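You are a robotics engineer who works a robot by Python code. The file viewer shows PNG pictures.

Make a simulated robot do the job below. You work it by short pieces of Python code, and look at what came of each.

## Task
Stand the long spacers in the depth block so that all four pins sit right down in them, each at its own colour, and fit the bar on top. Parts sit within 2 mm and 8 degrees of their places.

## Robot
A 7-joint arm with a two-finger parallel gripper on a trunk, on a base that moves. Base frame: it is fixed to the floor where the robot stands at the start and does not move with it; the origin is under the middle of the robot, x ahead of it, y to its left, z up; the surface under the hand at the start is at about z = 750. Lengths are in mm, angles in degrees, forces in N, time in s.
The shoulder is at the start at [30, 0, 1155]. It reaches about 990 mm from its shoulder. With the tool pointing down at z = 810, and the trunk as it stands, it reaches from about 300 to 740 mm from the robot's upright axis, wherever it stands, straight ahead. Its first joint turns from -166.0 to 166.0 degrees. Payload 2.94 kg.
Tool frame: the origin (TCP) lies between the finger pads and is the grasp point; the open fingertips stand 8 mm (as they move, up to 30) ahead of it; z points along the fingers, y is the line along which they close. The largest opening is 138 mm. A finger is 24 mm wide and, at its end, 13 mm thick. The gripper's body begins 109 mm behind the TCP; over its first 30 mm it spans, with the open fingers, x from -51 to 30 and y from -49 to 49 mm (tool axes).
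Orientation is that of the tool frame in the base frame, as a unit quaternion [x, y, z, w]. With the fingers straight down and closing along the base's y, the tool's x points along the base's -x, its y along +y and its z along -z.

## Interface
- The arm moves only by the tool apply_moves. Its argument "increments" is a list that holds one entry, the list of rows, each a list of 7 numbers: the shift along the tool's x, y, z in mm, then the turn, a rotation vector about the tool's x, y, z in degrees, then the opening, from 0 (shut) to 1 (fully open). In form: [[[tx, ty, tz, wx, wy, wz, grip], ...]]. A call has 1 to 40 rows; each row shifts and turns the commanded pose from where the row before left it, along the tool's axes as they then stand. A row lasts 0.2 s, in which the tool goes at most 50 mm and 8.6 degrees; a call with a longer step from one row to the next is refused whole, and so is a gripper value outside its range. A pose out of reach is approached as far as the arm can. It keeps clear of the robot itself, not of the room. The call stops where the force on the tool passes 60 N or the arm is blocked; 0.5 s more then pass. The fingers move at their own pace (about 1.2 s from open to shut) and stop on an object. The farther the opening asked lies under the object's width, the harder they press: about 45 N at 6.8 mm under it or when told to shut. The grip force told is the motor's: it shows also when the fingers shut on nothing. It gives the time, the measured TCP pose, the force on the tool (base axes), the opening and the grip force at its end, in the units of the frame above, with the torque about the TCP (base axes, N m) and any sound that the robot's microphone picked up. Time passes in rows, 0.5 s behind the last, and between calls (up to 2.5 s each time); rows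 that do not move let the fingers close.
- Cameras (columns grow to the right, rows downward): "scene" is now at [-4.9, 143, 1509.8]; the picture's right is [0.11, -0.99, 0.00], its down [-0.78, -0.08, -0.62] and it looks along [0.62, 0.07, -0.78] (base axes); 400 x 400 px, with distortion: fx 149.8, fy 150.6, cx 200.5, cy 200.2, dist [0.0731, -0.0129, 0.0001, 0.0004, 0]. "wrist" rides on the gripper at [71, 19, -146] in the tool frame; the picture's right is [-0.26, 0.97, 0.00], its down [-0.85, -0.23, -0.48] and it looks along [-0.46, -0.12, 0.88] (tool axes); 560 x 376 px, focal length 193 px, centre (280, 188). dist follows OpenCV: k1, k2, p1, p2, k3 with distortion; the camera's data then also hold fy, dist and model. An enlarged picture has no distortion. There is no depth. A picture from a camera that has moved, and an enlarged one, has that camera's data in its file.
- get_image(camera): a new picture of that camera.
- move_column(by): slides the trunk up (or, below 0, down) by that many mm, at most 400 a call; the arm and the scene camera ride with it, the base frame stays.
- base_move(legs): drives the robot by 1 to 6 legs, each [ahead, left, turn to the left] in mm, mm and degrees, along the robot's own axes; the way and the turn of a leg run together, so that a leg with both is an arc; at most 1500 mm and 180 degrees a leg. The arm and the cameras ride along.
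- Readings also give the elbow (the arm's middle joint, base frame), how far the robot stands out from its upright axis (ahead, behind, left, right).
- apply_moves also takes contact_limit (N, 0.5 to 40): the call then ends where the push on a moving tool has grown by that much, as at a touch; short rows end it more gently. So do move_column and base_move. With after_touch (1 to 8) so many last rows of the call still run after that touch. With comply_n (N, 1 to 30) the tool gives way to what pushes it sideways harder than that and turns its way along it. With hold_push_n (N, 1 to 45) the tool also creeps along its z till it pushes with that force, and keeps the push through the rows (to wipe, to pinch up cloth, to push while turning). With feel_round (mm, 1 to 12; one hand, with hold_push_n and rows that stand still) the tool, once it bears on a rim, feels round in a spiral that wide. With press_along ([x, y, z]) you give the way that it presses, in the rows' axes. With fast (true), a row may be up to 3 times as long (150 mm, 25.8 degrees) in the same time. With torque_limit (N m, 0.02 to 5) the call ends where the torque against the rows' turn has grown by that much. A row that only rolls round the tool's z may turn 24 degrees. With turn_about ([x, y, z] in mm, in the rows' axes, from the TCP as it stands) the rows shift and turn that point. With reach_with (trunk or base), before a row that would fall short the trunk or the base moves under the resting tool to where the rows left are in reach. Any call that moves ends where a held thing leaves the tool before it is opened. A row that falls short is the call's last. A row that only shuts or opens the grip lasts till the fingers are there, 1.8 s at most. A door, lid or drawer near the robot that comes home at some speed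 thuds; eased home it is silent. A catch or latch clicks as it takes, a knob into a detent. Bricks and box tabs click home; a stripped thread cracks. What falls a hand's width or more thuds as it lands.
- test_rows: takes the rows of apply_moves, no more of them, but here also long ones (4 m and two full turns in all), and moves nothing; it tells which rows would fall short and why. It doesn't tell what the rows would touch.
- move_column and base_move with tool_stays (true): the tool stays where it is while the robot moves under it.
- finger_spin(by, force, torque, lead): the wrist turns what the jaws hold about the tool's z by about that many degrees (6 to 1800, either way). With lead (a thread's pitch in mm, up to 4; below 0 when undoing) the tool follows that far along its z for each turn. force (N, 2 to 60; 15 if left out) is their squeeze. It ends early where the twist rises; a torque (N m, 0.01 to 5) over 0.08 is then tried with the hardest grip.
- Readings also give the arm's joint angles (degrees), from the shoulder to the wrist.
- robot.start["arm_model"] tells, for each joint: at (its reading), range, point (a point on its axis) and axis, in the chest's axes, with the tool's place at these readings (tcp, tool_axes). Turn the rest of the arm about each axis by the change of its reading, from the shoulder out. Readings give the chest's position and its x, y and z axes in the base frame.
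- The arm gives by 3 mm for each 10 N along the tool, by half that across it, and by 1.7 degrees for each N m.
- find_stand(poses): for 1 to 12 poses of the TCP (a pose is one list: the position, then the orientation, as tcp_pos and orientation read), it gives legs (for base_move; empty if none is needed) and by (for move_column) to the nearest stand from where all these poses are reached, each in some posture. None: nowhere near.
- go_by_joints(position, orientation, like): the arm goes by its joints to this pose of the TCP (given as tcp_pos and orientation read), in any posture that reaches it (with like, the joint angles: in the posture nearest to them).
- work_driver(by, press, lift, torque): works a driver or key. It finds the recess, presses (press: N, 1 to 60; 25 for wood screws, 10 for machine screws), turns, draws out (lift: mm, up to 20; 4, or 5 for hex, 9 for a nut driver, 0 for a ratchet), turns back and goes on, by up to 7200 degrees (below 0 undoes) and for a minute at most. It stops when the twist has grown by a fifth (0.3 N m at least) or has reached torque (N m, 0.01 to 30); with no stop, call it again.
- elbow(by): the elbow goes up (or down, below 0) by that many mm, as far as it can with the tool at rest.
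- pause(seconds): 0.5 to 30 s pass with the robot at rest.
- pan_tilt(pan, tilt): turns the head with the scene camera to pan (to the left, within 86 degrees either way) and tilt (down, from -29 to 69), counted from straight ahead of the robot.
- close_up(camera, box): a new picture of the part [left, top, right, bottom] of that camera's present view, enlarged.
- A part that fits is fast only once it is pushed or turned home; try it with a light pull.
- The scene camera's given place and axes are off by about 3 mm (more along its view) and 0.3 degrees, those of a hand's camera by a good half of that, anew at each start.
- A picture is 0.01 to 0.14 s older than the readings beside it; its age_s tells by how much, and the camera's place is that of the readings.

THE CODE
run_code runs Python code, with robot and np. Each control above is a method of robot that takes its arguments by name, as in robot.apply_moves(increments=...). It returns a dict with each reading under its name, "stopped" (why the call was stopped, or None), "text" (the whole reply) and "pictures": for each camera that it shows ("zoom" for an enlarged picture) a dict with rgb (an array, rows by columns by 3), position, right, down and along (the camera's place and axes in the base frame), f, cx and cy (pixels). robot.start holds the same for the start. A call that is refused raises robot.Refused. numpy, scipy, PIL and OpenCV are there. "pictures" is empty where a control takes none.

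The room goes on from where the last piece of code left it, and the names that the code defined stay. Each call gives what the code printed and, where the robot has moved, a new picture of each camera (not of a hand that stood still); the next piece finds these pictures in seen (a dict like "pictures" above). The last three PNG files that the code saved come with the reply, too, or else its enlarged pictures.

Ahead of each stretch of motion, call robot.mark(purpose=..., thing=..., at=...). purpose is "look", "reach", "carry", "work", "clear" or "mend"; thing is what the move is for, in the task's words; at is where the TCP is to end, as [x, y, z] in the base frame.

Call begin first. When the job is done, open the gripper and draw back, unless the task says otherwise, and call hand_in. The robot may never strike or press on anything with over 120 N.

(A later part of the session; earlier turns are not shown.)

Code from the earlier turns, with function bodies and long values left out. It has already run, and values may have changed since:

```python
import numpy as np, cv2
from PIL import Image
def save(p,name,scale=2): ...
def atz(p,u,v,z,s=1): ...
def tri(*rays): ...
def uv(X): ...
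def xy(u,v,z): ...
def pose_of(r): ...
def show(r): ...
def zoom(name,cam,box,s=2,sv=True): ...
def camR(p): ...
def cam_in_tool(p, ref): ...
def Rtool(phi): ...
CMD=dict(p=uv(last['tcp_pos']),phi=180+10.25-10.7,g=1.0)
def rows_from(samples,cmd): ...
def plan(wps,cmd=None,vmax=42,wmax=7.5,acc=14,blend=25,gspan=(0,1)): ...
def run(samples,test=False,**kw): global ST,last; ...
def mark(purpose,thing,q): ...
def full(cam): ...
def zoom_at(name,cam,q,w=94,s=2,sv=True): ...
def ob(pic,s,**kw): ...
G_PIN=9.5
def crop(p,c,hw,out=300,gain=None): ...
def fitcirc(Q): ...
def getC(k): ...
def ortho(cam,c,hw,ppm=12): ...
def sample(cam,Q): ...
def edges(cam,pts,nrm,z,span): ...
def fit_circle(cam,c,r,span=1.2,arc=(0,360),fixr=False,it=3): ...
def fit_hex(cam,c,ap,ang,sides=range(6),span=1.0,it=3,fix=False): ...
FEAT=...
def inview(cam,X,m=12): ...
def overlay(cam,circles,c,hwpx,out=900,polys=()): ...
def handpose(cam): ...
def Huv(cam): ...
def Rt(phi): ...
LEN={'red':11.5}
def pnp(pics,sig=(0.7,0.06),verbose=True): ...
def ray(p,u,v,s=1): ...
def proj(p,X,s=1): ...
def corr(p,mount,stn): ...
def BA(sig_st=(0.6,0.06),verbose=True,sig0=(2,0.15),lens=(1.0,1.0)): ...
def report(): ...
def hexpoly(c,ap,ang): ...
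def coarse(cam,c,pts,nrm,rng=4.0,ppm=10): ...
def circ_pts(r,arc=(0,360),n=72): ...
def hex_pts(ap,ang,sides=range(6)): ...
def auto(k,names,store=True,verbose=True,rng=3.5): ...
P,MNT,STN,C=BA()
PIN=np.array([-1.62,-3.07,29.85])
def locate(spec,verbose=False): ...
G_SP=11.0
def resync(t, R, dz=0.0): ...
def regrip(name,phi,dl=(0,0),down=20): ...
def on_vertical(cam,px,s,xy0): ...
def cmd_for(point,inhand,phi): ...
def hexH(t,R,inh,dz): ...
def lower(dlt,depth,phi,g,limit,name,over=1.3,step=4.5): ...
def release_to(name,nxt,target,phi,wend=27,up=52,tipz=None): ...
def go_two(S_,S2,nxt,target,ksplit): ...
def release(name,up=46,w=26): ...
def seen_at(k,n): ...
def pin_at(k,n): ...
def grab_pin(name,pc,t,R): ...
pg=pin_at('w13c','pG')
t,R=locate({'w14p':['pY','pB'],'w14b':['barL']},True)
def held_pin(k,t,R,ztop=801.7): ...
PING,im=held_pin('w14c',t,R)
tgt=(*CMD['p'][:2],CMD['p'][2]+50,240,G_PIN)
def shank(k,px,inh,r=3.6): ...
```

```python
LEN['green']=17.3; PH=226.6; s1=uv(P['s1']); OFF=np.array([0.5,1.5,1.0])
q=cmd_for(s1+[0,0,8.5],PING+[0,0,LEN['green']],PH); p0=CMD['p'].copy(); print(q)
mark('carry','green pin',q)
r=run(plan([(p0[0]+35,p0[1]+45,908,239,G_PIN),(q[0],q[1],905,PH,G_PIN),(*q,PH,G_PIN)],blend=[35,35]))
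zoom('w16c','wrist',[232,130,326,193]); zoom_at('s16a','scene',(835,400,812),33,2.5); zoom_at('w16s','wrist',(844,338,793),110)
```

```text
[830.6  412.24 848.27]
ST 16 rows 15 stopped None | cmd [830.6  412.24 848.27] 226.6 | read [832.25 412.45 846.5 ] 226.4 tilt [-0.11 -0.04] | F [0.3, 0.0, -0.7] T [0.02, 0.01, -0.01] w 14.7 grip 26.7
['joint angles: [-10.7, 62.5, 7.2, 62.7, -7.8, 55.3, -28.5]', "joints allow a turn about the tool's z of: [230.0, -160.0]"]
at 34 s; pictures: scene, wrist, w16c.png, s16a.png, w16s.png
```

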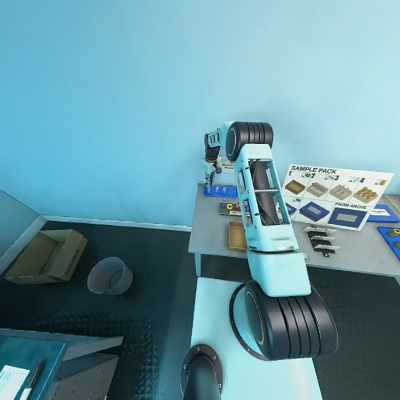

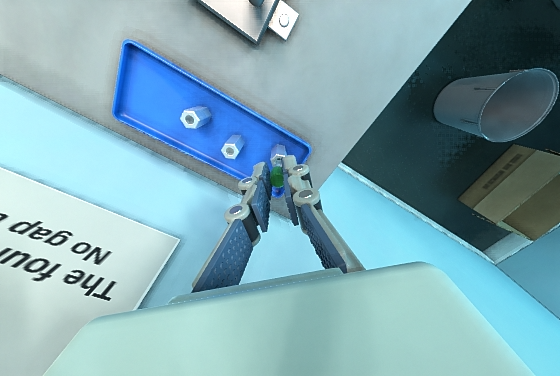

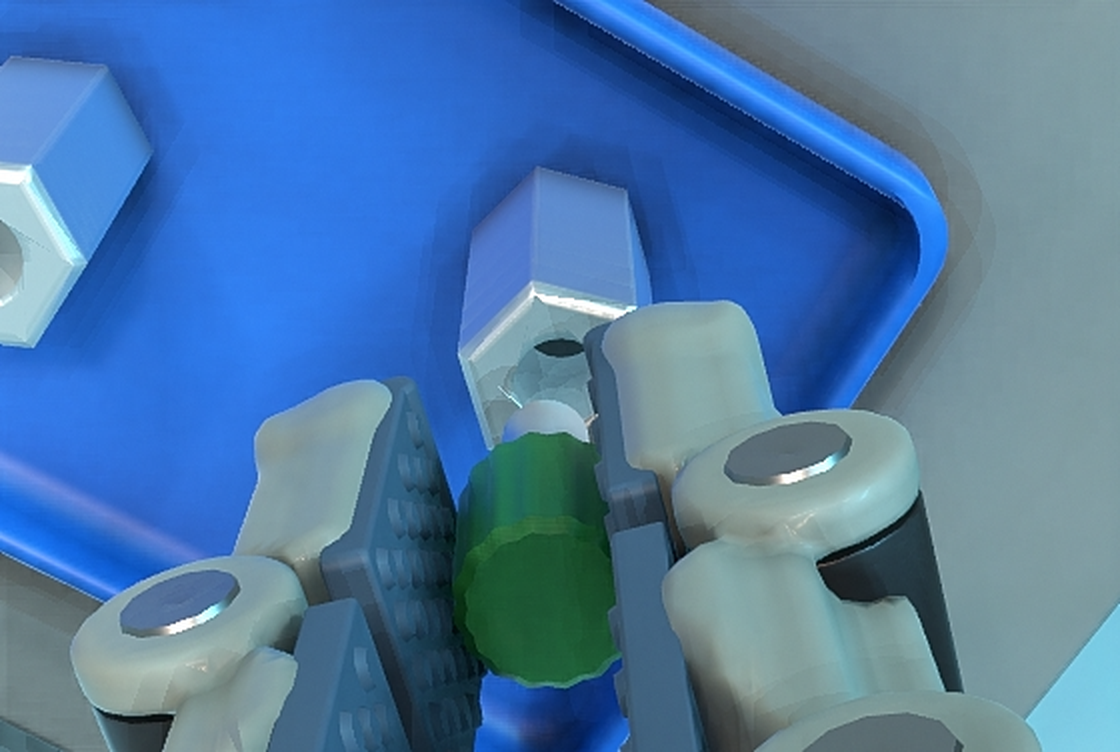

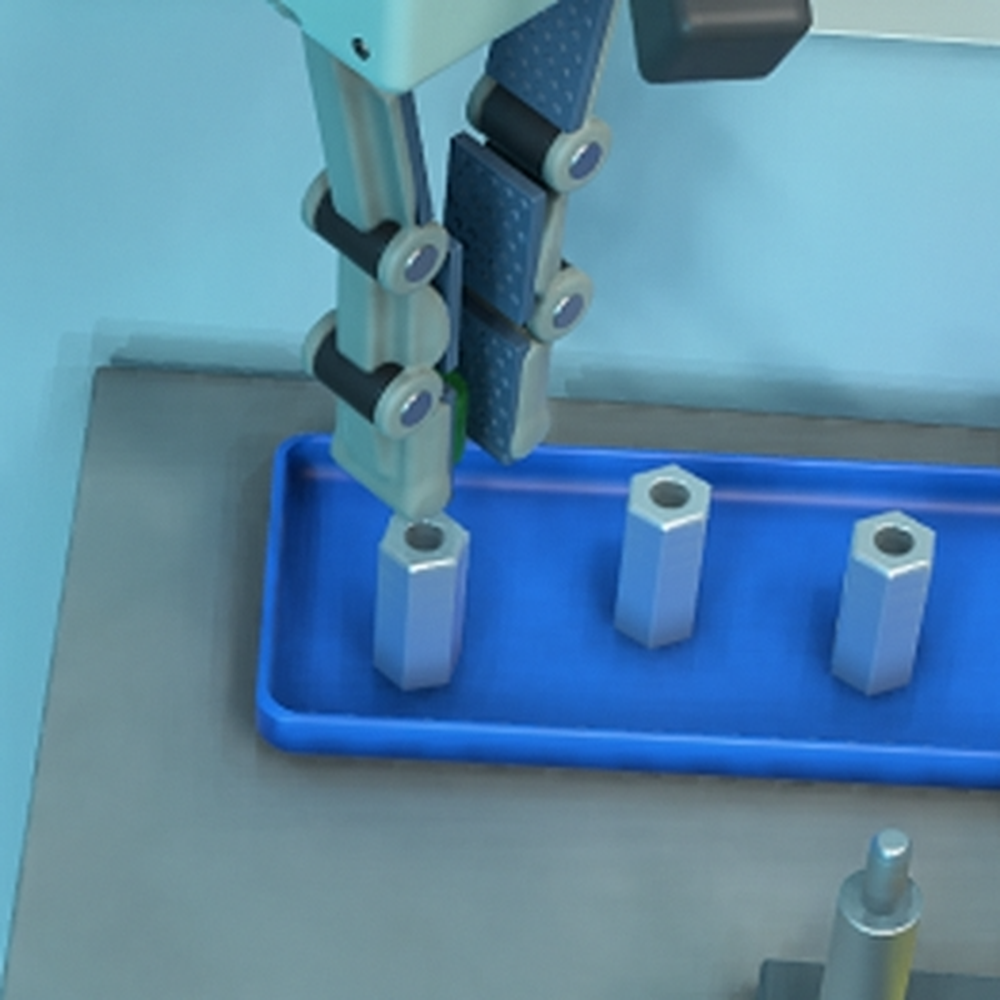

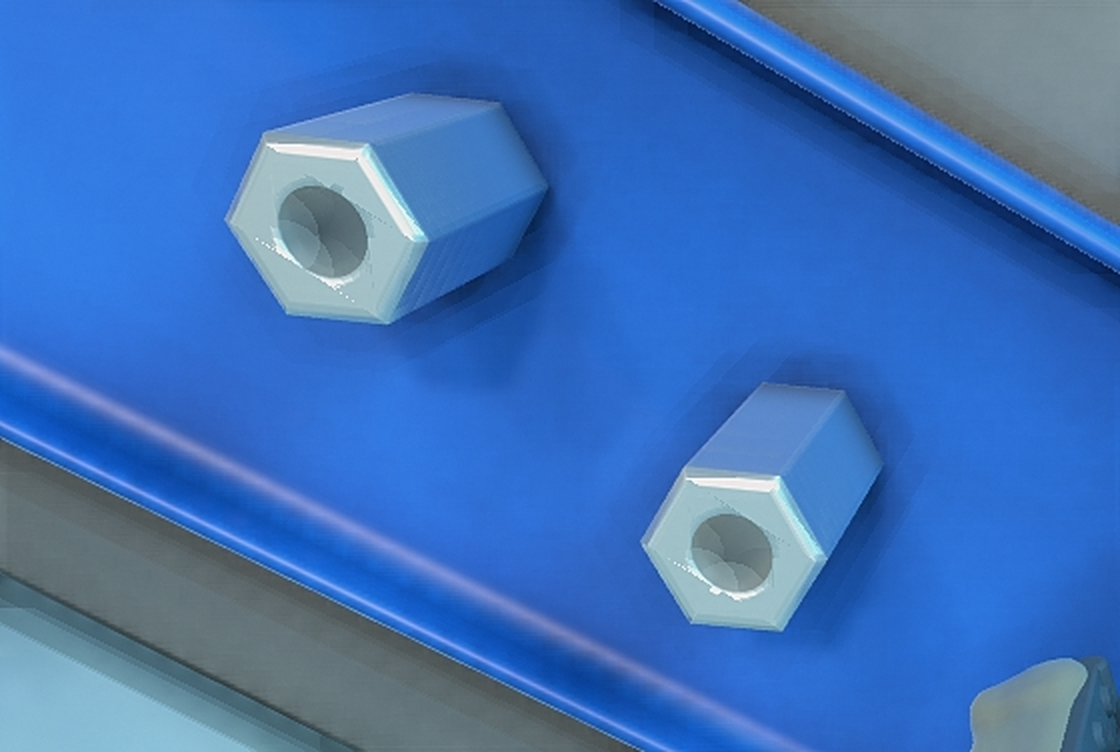

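```python
t,R=locate({'w16s':['s2','s3']},True)
tip=t+R@(PING+[0,0,LEN['green']]); hb=t+R@PING; print('tip',tip,'s1',s1,'corr',s1[:2]-tip[:2])
Image.fromarray(overlay(C['w16c'],[(*s1,4.26,(255,255,0)),(*tip,3.45,(0,255,0)),(*hb,7.4,(0,255,255))],s1,70,900,[(hexpoly(s1-[0,0,0.6],8.5,-13.6),(255,0,0))])).save('chk.png')
```

```text
w16s s2 [ 1.48 -0.33] score 0.88 r 4.28 e 0.039 n 89 ok
w16s s3 [ 1.33 -0.54] score 0.90 r 4.27 e 0.036 n 89 ok
pnp [-0.99  0.06 -0.86 -0.01  0.03  0.03] [('s2', [0.1, -0.2]), ('s3', [-0.1, 0.2])]
hand [829.52 412.25 846.04] tilt [-0.07 -0.06] phi 226.35 cmd-grip [-2.06  0.91  2.23]
tip [833.98 412.87 799.98] s1 [831.47 412.33 792.71] corr [-2.51 -0.54]
at 34 s; pictures: chk.png
```

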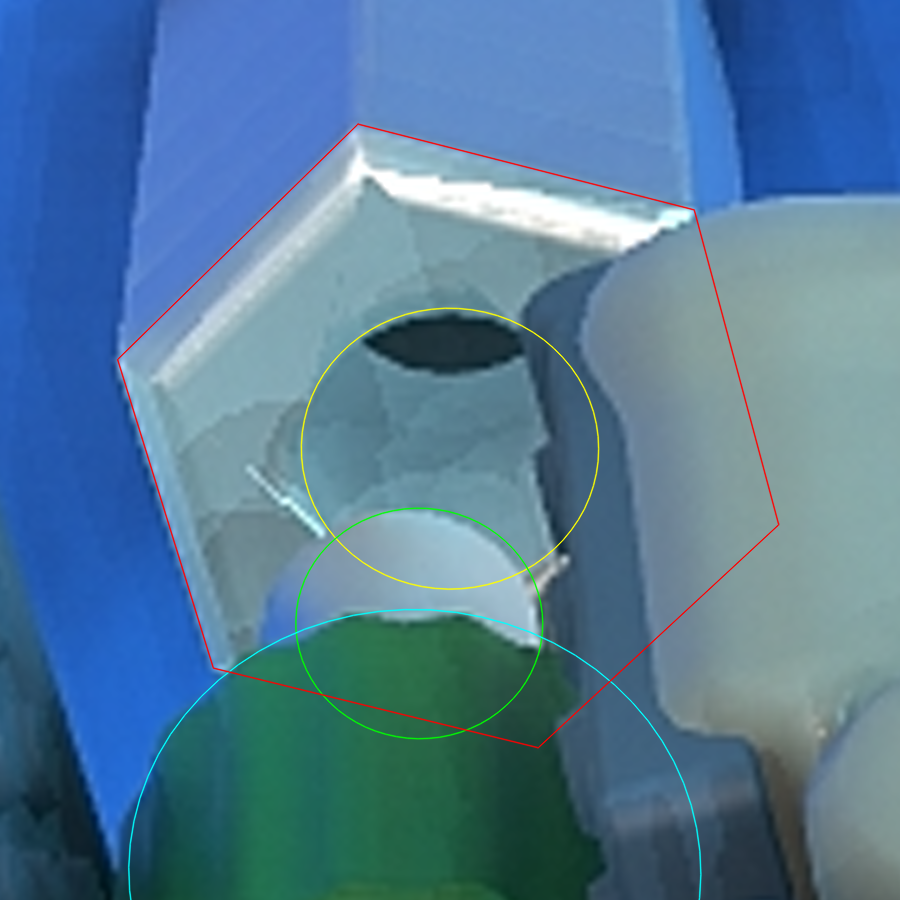

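```python
PING[1]=-3.1
tip=t+R@(PING+[0,0,LEN['green']]); dlt=(s1[:2]-tip[:2])*[0.5,1]; p0=CMD['p'].copy(); print(dlt)
mark('carry','green pin',p0+[*dlt,-24])
r=run([(p0+[*dlt*0.7,-2],PH,G_PIN/138),(p0+[*dlt,-4],PH,G_PIN/138)])
zoom('w17c','wrist',[232,130,326,193],sv=False); zoom_at('w17s','wrist',(844,338,793),110,sv=False)
t,R=locate({'w17s':['s2','s3']},True)
tip=t+R@(PING+[0,0,LEN['green']]); hb=t+R@PING; print('tip',tip,'s1',s1,'corr',s1[:2]-tip[:2])
Image.fromarray(overlay(C['w17c'],[(*s1,4.26,(255,255,0)),(*(tip+[0,0,1]),3.95,(0,255,0)),(*hb,7.4,(0,255,255))],s1,70,900,[(hexpoly(s1-[0,0,0.6],8.5,-13.6),(255,0,0))])).save('chk.png')
```

```text
[-1.36 -0.33]
ST 17 rows 2 stopped None | cmd [829.24 411.91 844.27] 226.6 | read [829.83 410.97 844.7 ] 226.4 tilt [-0.11 -0.04] | F [0.8, -0.8, -0.3] T [0.02, 0.0, -0.04] w 14.7 grip 26.2
['joint angles: [-10.6, 62.3, 7.1, 63.6, -7.8, 54.6, -28.4]', "joints allow a turn about the tool's z of: [230.0, -160.0]"]
w17s s2 [2.22 0.1 ] score 0.89 r 4.27 e 0.039 n 89 ok
w17s s3 [ 2.15 -0.16] score 0.90 r 4.28 e 0.039 n 89 ok
pnp [-1.58 -0.43 -0.96 -0.01  0.04 -0.  ] [('s2', [-0.0, -0.1]), ('s3', [0.0, 0.0])]
hand [826.73 411.18 843.79] tilt [-0.02 -0.04] phi 226.43 cmd-grip [-0.62  1.64  0.48]
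tip [831.43 411.61 797.73] s1 [831.47 412.33 792.71] corr [0.04 0.72]
at 35 s; pictures: scene, wrist, chk.png
```

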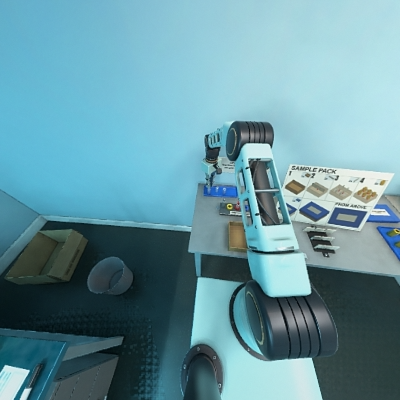

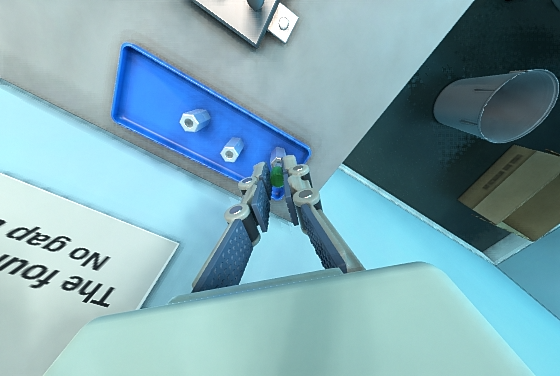

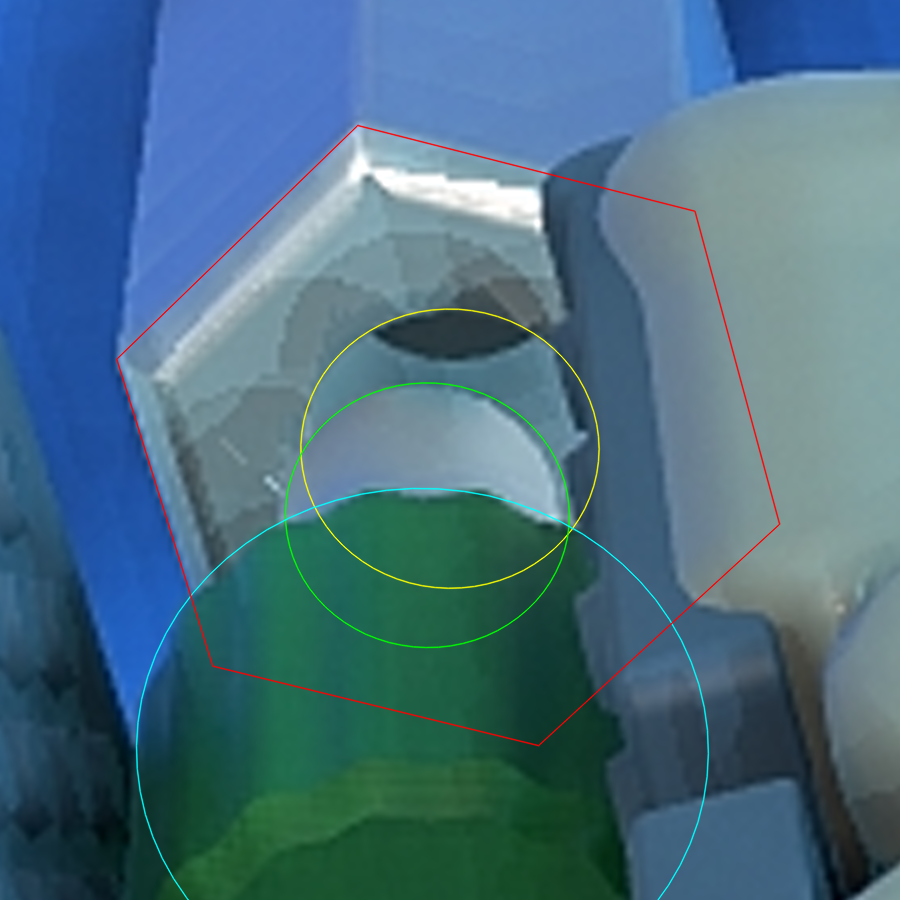

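```python
r=lower((0.0,0.55),hb[2]-793.3,PH,G_PIN,3,'green pin',over=1.6)
zoom('w18c','wrist',[232,130,326,193]); zoom_at('w18s','wrist',(844,338,793),120,sv=False); zoom_at('s18a','scene',(835,400,800),33,2.5)
t,R=locate({'w18s':['s2','s3']},True); print('head underside',t+R@PING)
```

```text
ST 18 rows 9 stopped None | cmd [829.24 412.46 820.94] 226.6 | read [829.75 411.6  822.9 ] 226.4 tilt [-0.14  0.07] | F [-0.6, -0.8, 1.4] T [0.0, 0.0, 0.01] w 14.7 grip 26.3
['joint angles: [-10.7, 64.6, 7.0, 62.8, -7.9, 53.1, -28.4]', "joints allow a turn about the tool's z of: [230.0, -160.0]"]
w18s s2 [ 2.08 -0.34] score 0.89 r 4.25 e 0.042 n 89 ok
w18s s3 [ 2.05 -0.46] score 0.89 r 4.25 e 0.040 n 86 ok
pnp [-1.78 -0.04 -0.42 -0.    0.03 -0.  ] [('s2', [0.0, -0.0]), ('s3', [0.0, -0.0])]
hand [826.83 411.59 821.82] tilt [-0.09  0.04] phi 226.50 cmd-grip [-0.73  1.78 -0.87]
head underside [831.51 412.08 793.05]
at 37 s; pictures: scene, wrist, w18c.png, s18a.png
```

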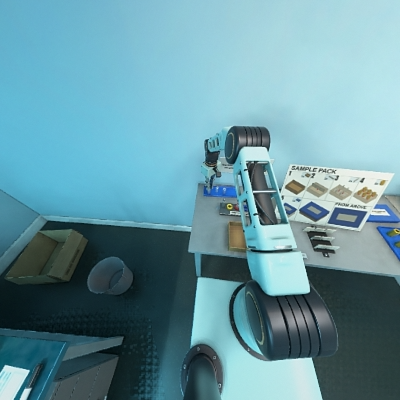

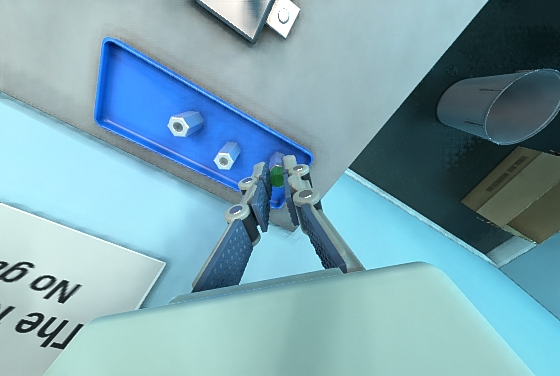

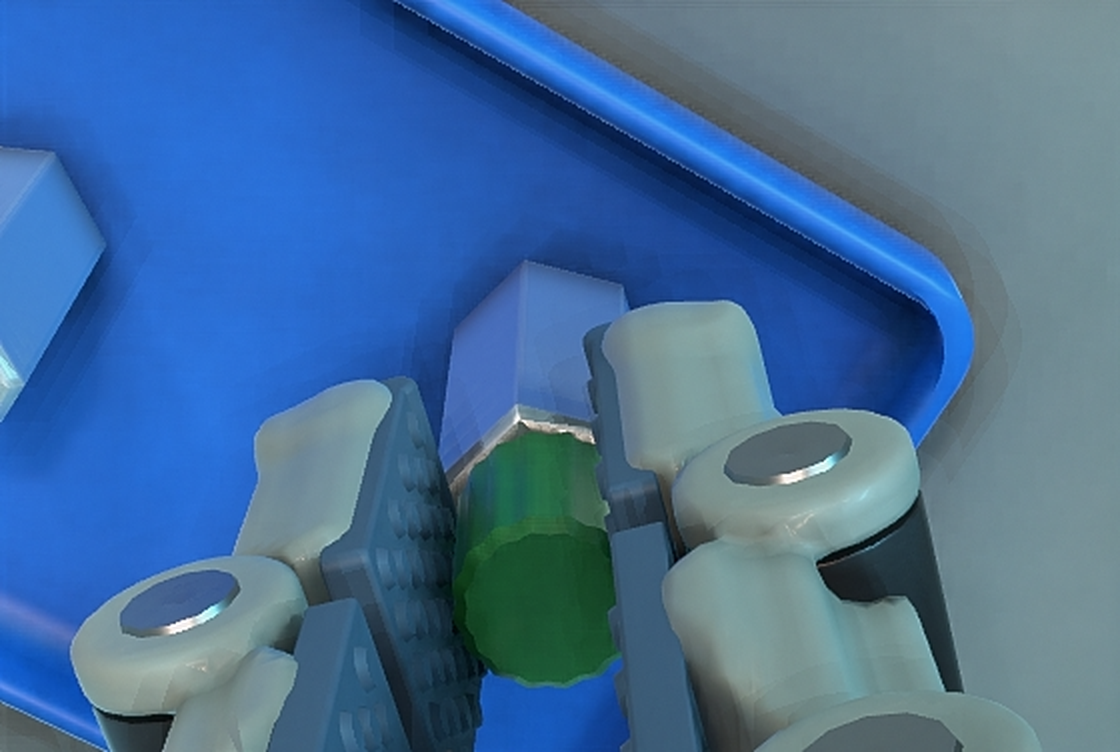

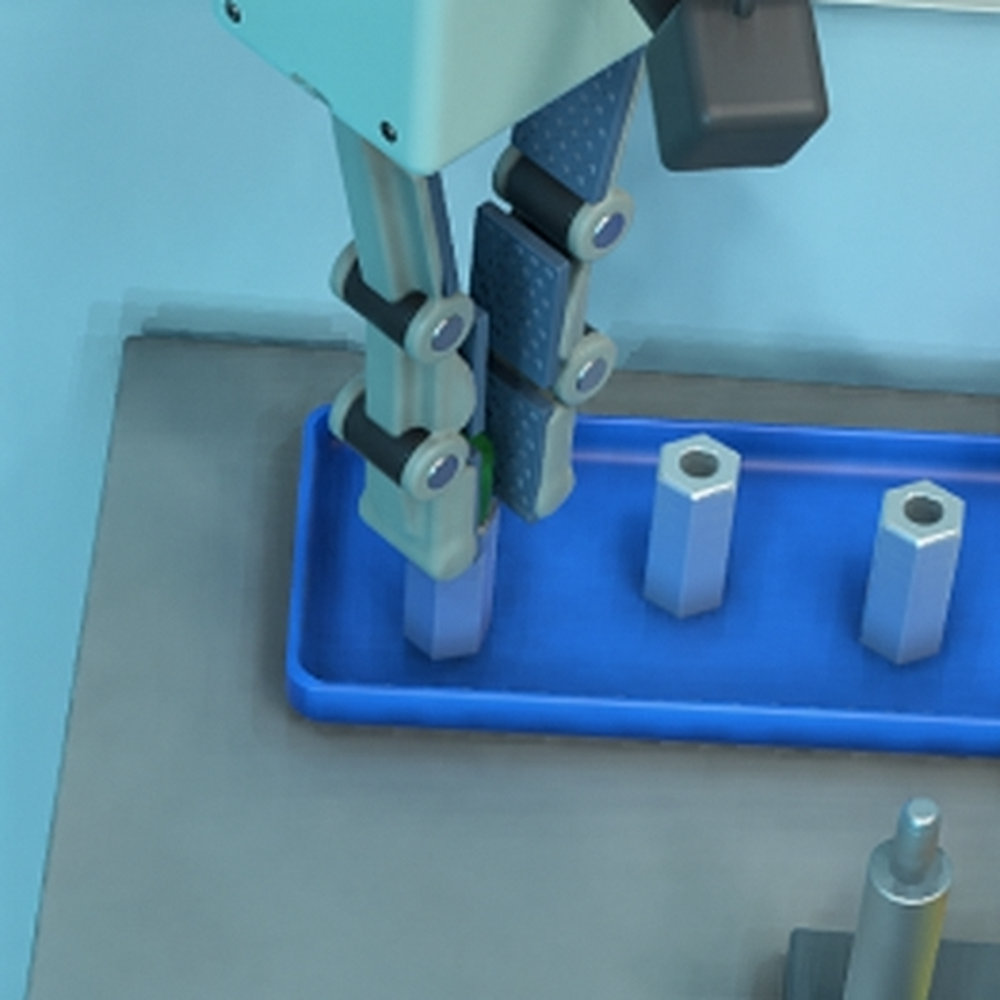

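```python
r=regrip('long spacer with the green pin',PH,dl=(1.4,1.6),down=18.3)
zoom('w19c','wrist',[232,135,326,198]); zoom_at('w19s','wrist',(844,338,793),130,sv=False)
t,R=locate({'w19s':['s2','s3']},True)
def held_spacer(k,t,R):
    cam=C[k]; g=t+R@np.array([-1.3,-3.0,0]); ang=np.degrees(np.arctan2(R[1,0],R[0,0]))
    c0=np.array([g[0],g[1],754.4]); a1,b1=hex_pts(8.5,ang,[-1,0]); c_,sc_=coarse(cam,c0,a1,b1,3.0)
    a_=np.radians(ang); 
    foot=R.T@(c_-[0,0,1.1]-t); print('foot in hand',foot,'score %.2f'%sc_)
    return foot,overlay(cam,[],c_+[0,0,25],110,700,[(hexH(t,R,foot,-1.1),(0,255,0)),(hexH(t,R,foot,-38.8),(255,0,255))])
FOOT,im=held_spacer('w19c',t,R); Image.fromarray(im).save('chk.png')
```

```text
ST 19 rows 5 stopped None | cmd [830.64 414.06 802.64] 226.6 | read [829.27 411.79 804.  ] 226.4 tilt [-0.11 -0.04] | F [-0.3, 0.0, -0.3] T [-0.02, 0.0, 0.01] w 17.1 grip 31.9
['joint angles: [-10.9, 66.8, 6.9, 61.9, -8.1, 51.9, -28.3]', "joints allow a turn about the tool's z of: [230.0, -160.0]"]
w19s s2 [0.72 0.22] score 0.89 r 4.21 e 0.038 n 88 ok
w19s s3 [0.73 0.51] score 0.89 r 4.22 e 0.040 n 81 ok
pnp [-1.04 -0.35  0.79 -0.02  0.01  0.01] [('s2', [0.2, 0.0]), ('s3', [-0.1, -0.0])]
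hand [827.32 412.59 802.77] tilt [-0.11 -0.02] phi 226.43 cmd-grip [ 0.18  2.38 -0.13]
foot in hand [-2.09 -2.93 49.47] score 0.75
at 39 s; pictures: scene, wrist, w19c.png, chk.png
```

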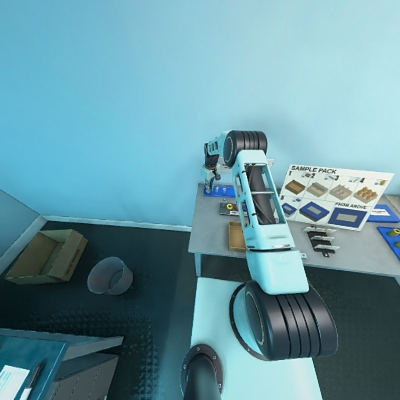

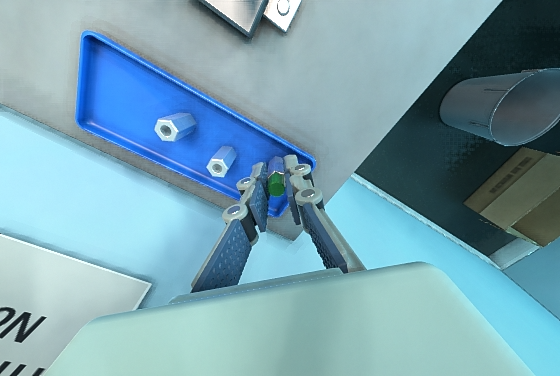

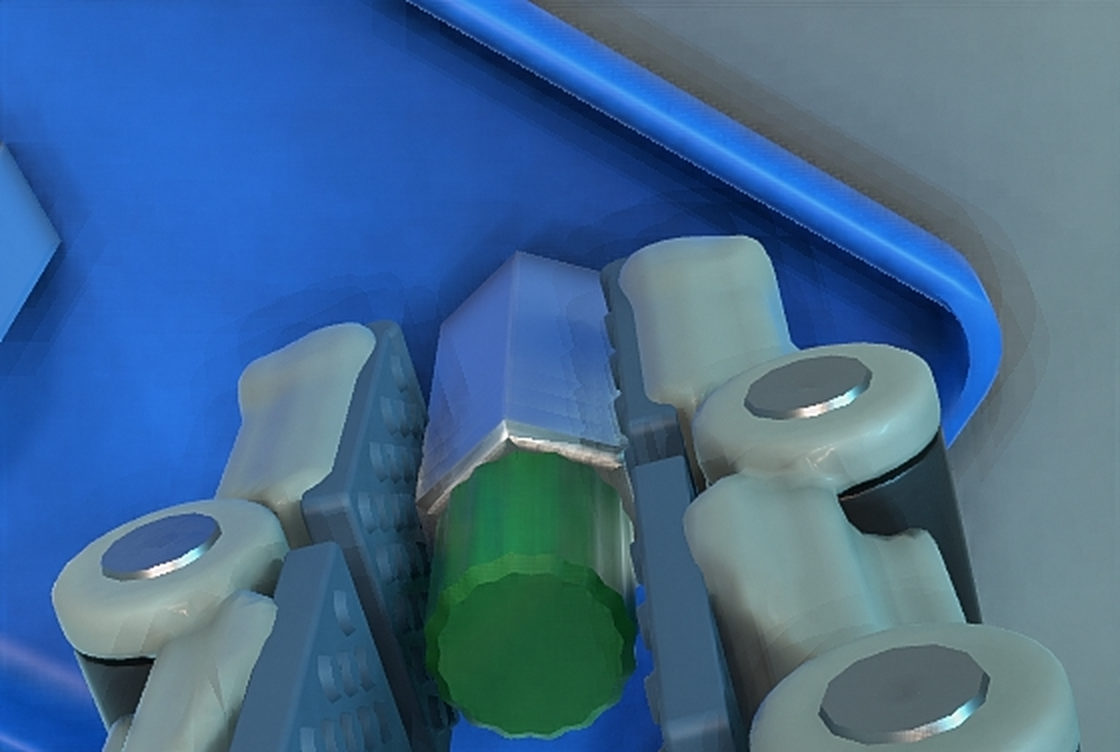

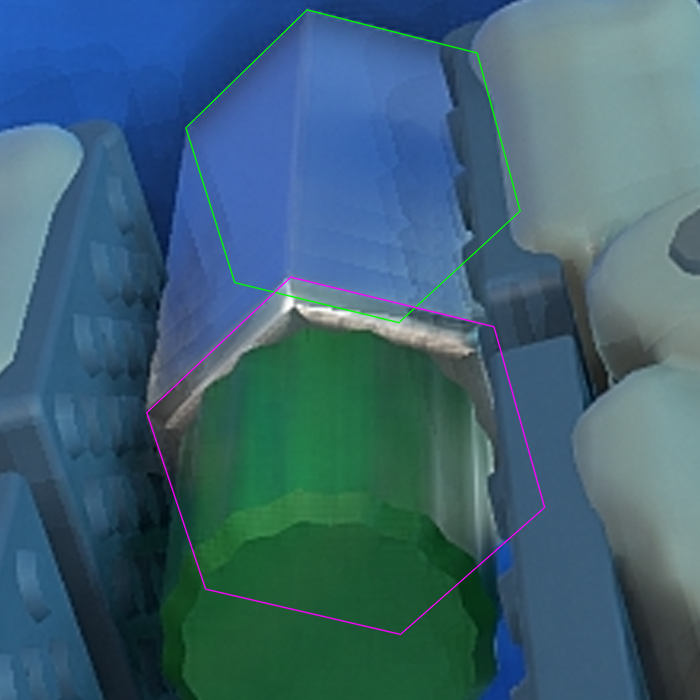

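```python
OFF=np.array([0.9,1.5,0.3]); PHS=239.65
kG=uv(P['kG']); q=cmd_for(kG+[0,0,7],FOOT,PHS); p0=CMD['p'].copy(); print(q)
mark('carry','long spacer with the green pin',q)
r=run(plan([(p0[0],p0[1],882,PH,G_SP),(q[0],q[1],885,PHS,G_SP),(*q,PHS,G_SP)],blend=[45,30]))
zoom('w20c','wrist',[232,125,326,188]); zoom_at('s20a','scene',(719,150,795),33,2.5)
```

```text
[718.82 144.7  833.55]
ST 20 rows 13 stopped None | cmd [718.82 144.7  833.55] 239.6 | read [717.2  143.94 832.1 ] 239.7 tilt [ 0.05 -0.1 ] | F [-0.5, 0.4, -0.7] T [-0.01, 0.0, -0.02] w 17.1 grip 31.8
['joint angles: [19.4, 48.2, 9.6, 97.0, -12.5, 35.7, -63.0]', "joints allow a turn about the tool's z of: [290.0, -140.0]"]
at 42 s; pictures: scene, wrist, w20c.png, s20a.png
```

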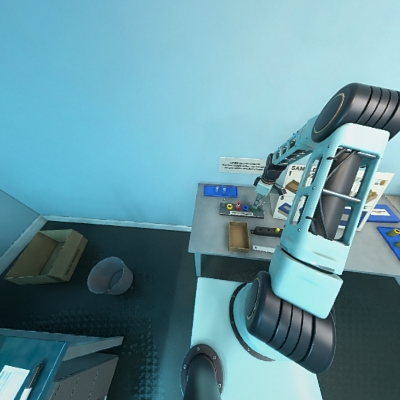

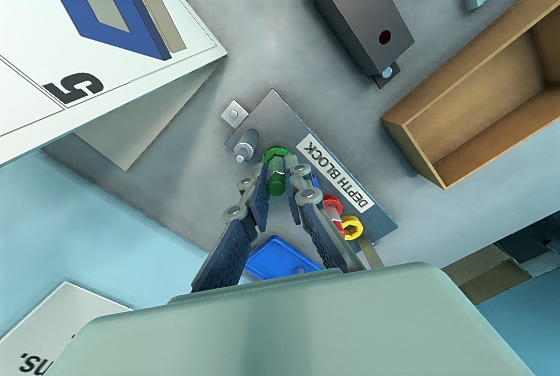

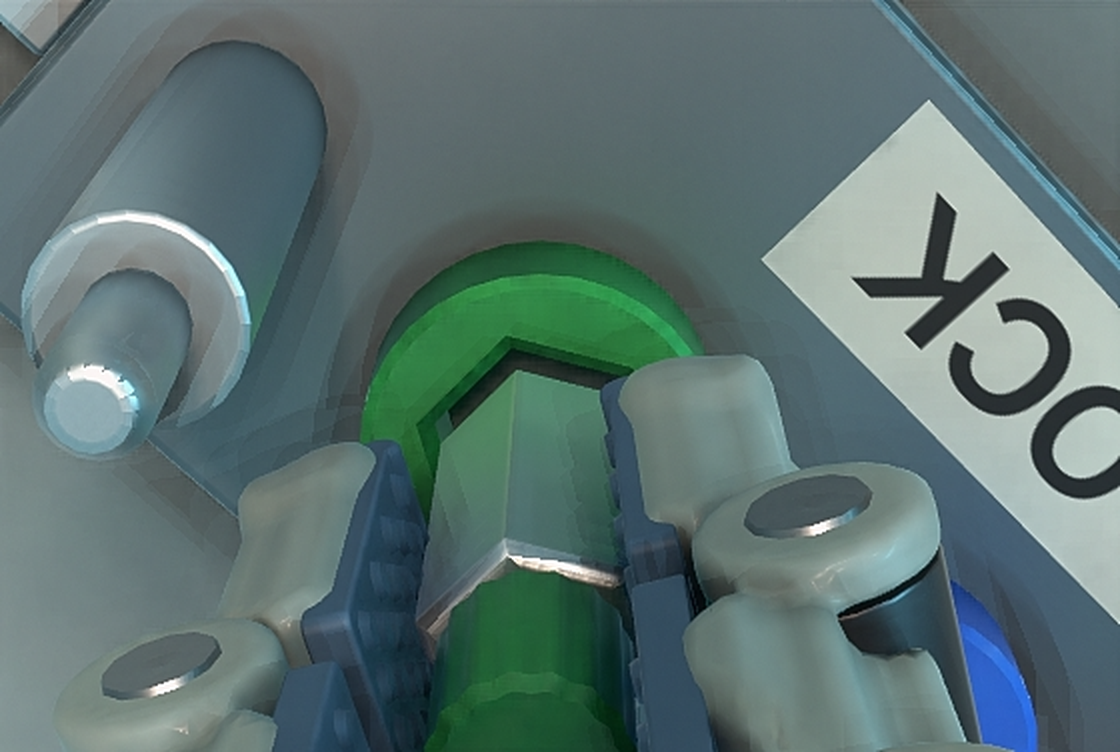

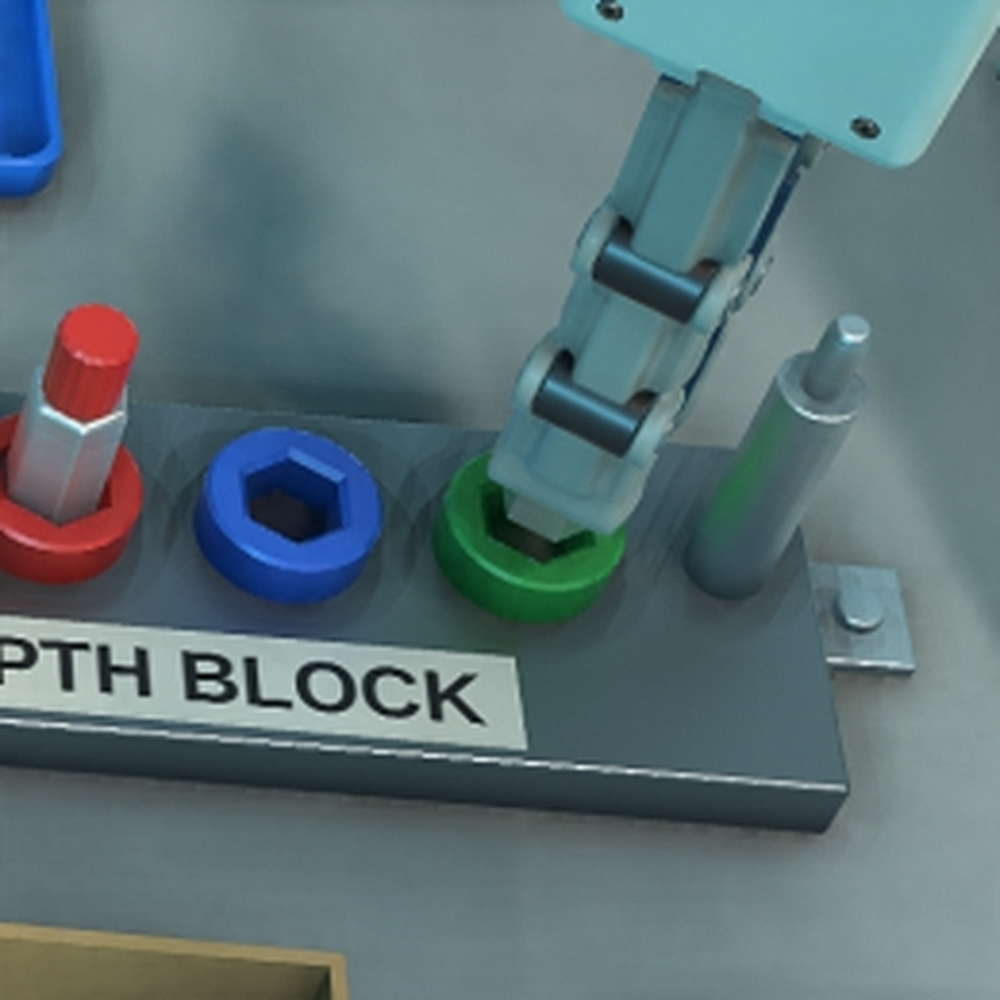

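```python
FEAT['hR']=('c',4.75,0.8)
zoom_at('w20h','wrist',uv(P['hR']),94,sv=False); zoom_at('w20y','wrist',uv(P['kY']),94,sv=False)
ob('w20c',2,lb2=(761,259),lb3=(929,100))
t,R=locate({'w20h':['hR'],'w20y':['kY'],'w20c':[]},True)
def socket_part(k,c,phi):
    cam=C[k]; ang=round((phi+0.35)/60)*60-0.35; a1,b1=hex_pts(10.4,ang,[-1,0]); a2,b2=circ_pts(16.25,(ang-70,ang+40),24)
    c_,sc_=coarse(cam,c,np.r_[a1,a2],np.r_[b1,b2],1.5); print('socket seen',c_,'score %.2f'%sc_); return c_
kk=socket_part('w20c',kG,PHS); foot=t+R@FOOT; print('foot',foot,'socket',kG,'corr',kG[:2]-foot[:2],kk[:2]-foot[:2])
Image.fromarray(overlay(C['w20c'],[(*kG,16.25,(0,255,255))],kG,110,900,[(hexpoly(kG,10.4,-0.35),(255,255,0)),(hexH(t,R,FOOT,-1.1),(255,0,255))])).save('chk.png')
print('post tip seen',uv(atz(C['w20c'],90.5,411.5,841.23,2)),uv(P['tR']))
```

```text
w20h hR [ 1.76 -0.31] score 0.91 r 4.78 e 0.001 n 90 ok
w20y kY [2.68 1.5 ] score 0.65 r 10.42 e 0.059 n 90 ok
pnp [-2.08  0.58 -1.24 -0.17  0.07 -0.06] [('hR', [0.2, -0.0]), ('kY', [-0.1, -0.3]), ('lb2', [-0.7, 1.1]), ('lb3', [-0.0, 1.1])]
hand [713.19 143.14 832.44] tilt [ 0.03 -0.28] phi 239.74 cmd-grip [2.36 1.73 1.11]
socket seen [718.24 143.89 776.79] score 0.58
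foot [716.8  143.23 782.98] socket [718.24 143.69 776.79] corr [1.44 0.47] [1.44 0.67]
post tip seen [717.75 105.02 841.23] [717.53 104.98 841.23]
at 42 s; pictures: chk.png
```

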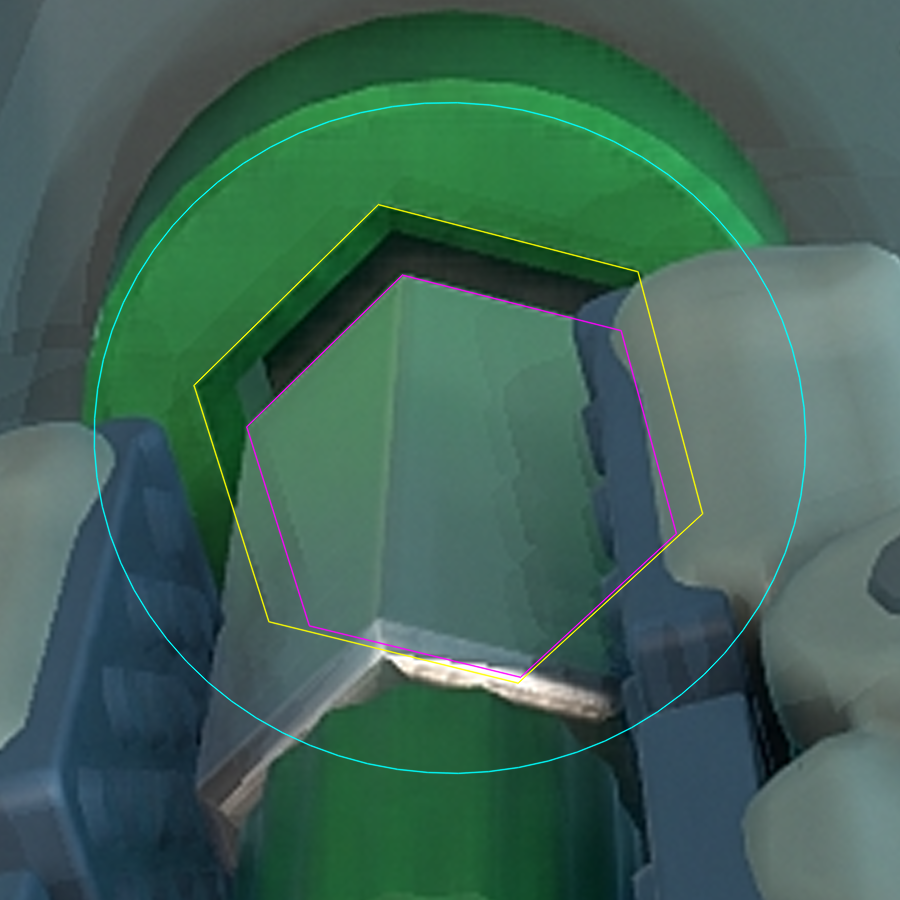

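```python
r=lower((0.7,0.35),foot[2]-765.0,PHS,G_SP,6,'long spacer with the green pin',over=1.8)
zoom('w21c','wrist',[222,130,326,200]); zoom_at('w21h','wrist',uv(P['hR']),94,sv=False); zoom_at('w21y','wrist',uv(P['kY']),94,sv=False); zoom_at('s21a','scene',(719,150,795),33,2.5)
t,R=locate({'w21h':['hR'],'w21y':['kY']},True); print('foot',t+R@FOOT)
```

```text
ST 21 rows 8 stopped None | cmd [719.52 145.05 813.78] 239.7 | read [718.19 144.37 815.1 ] 239.7 tilt [ 0.05 -0.1 ] | F [-1.9, -1.2, 1.4] T [-0.02, 0.07, -0.02] w 17.1 grip 32.2
['joint angles: [19.0, 50.5, 9.2, 96.1, -12.9, 34.4, -62.6]', "joints allow a turn about the tool's z of: [290.0, -140.0]"]
w21h hR [0.4  0.09] score 0.91 r 4.78 e 0.003 n 90 ok
w21y kY [0.89 1.06] score 0.64 r 10.40 e 0.072 n 90 ok
pnp [-0.66 -0.02 -0.76 -0.05  0.03 -0.05] [('hR', [0.1, 0.0]), ('kY', [-0.1, -0.1])]
hand [714.46 143.75 814.56] tilt [-0.01 -0.1 ] phi 239.75 cmd-grip [ 1.79  1.46 -0.79]
foot [718.04 144.   765.1 ]
at 44 s; pictures: scene, wrist, w21c.png, s21a.png
```

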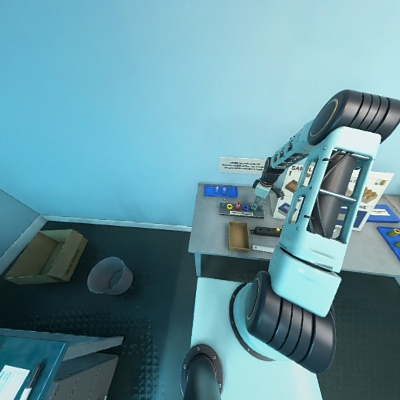

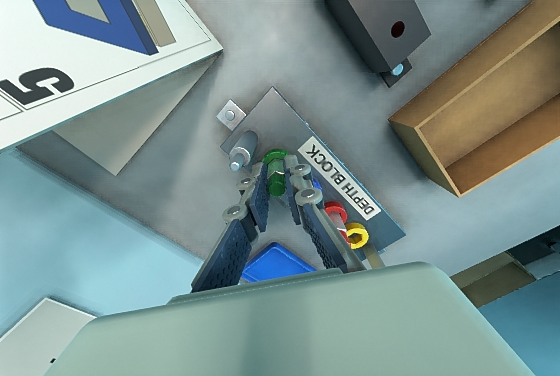

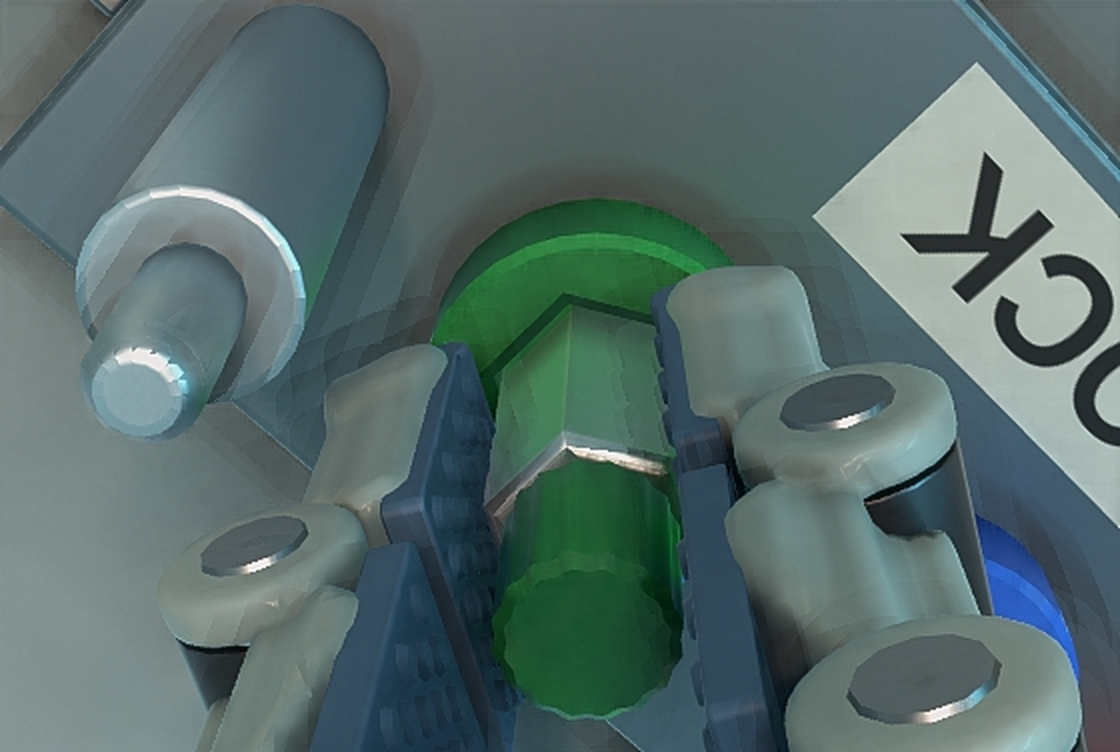

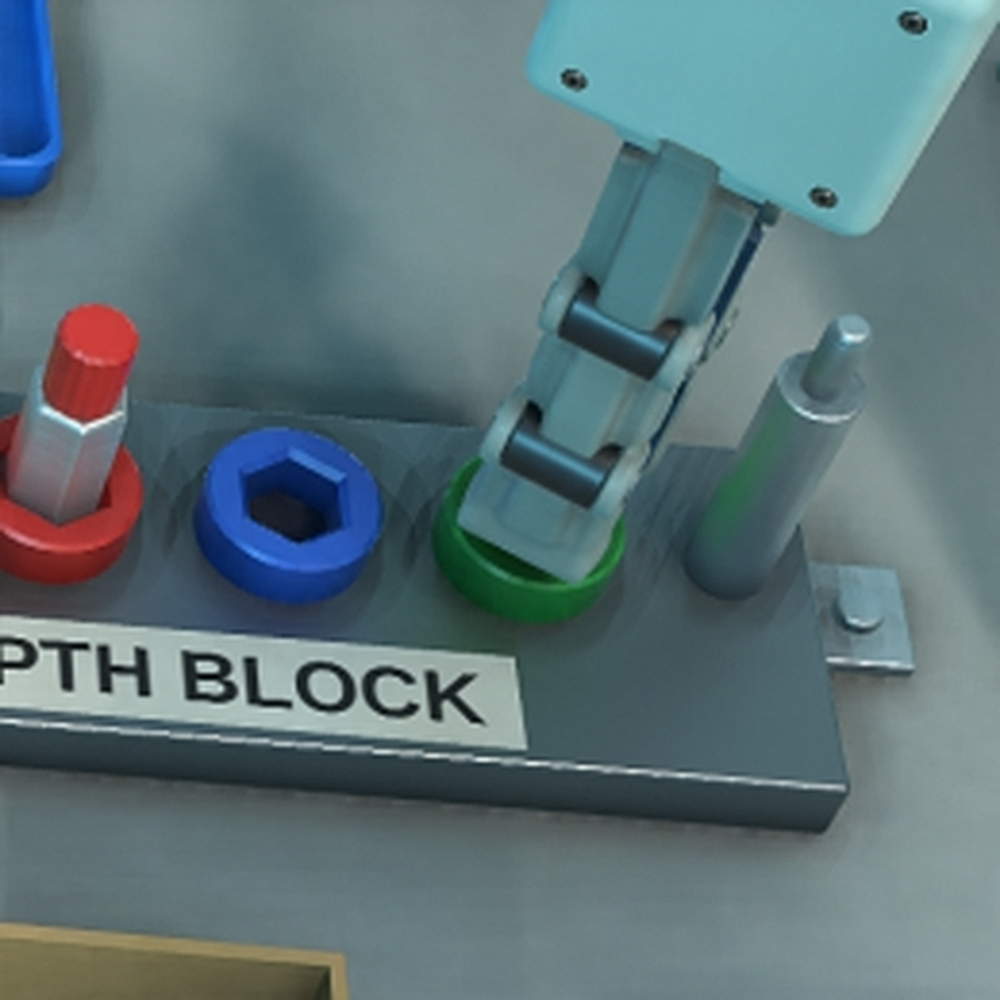

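```python
release('long spacer with the green pin',up=62)
OFF=np.array([0.6,0.2,0.8]); py=uv(P['pY']); q=cmd_for([py[0],py[1],784.66+26],PIN,240); p0=CMD['p'].copy()
mark('reach','yellow pin',q)
r=run(plan([(p0[0]-35,p0[1]-24,p0[2]+8,239.7,27),(q[0],q[1],q[2]+35,240,27),(*q,240,27)],blend=[25,25]))
zoom('w23c','wrist',[232,130,326,193]); zoom_at('s23a','scene',(719,190,800),36,2.5)
zoom_at('w23p','wrist',uv(P['pB']),94,sv=False); zoom_at('w23b','wrist',uv(P['barL']),94,sv=False); zoom_at('w23r','wrist',uv(P['barR']),94,sv=False)
t,R=locate({'w23p':['pB'],'w23b':['barL'],'w23r':['barR']},True); py=pin_at('w23c','pY'); print(R.T@(py-t))
```

```text
ST 22 rows 6 stopped None | cmd [719.52 145.05 875.78] 239.6 | read [720.05 145.03 876.7 ] 239.7 tilt [ 0.05 -0.1 ] | F [-0.1, 0.4, -0.4] T [0.0, 0.02, -0.02] w 25.1 grip 0.0
['joint angles: [20.1, 43.6, 10.8, 96.9, -11.6, 40.7, -63.5]', "joints allow a turn about the tool's z of: [290.0, -140.0]"]
ST 23 rows 9 stopped None | cmd [578.1   48.62 841.31] 240.0 | read [577.32  47.84 841.5 ] 239.8 tilt [ 0.05 -0.1 ] | F [-0.9, 0.3, 0.1] T [-0.03, 0.0, -0.01] w 26.4 grip 0.0
['joint angles: [36.3, 38.1, 8.2, 117.9, -12.4, 24.8, -78.7]', "joints allow a turn about the tool's z of: [320.0, -140.0]"]
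w23p pB [ 1.92 -0.03] score 0.83 r 7.40 e 0.100 n 68 ok
w23b barL [1.3  1.58] score 0.90 r 4.89 e 0.039 n 78 ok
pnp [-1.24 -0.02 -1.98 -0.05  0.01  0.1 ] [('pB', [0.0, 0.1]), ('barL', [-0.0, -0.2])]
hand [572.79  48.68 840.51] tilt [-0.1  -0.15] phi 239.83 cmd-grip [2.05 0.1  0.8 ]
pY [577.66  48.63 801.7 ] score 0.83 r 7.33 e 0.09
[-2.52 -4.24 38.8 ]
at 48 s; pictures: scene, wrist, w23c.png, s23a.png
```

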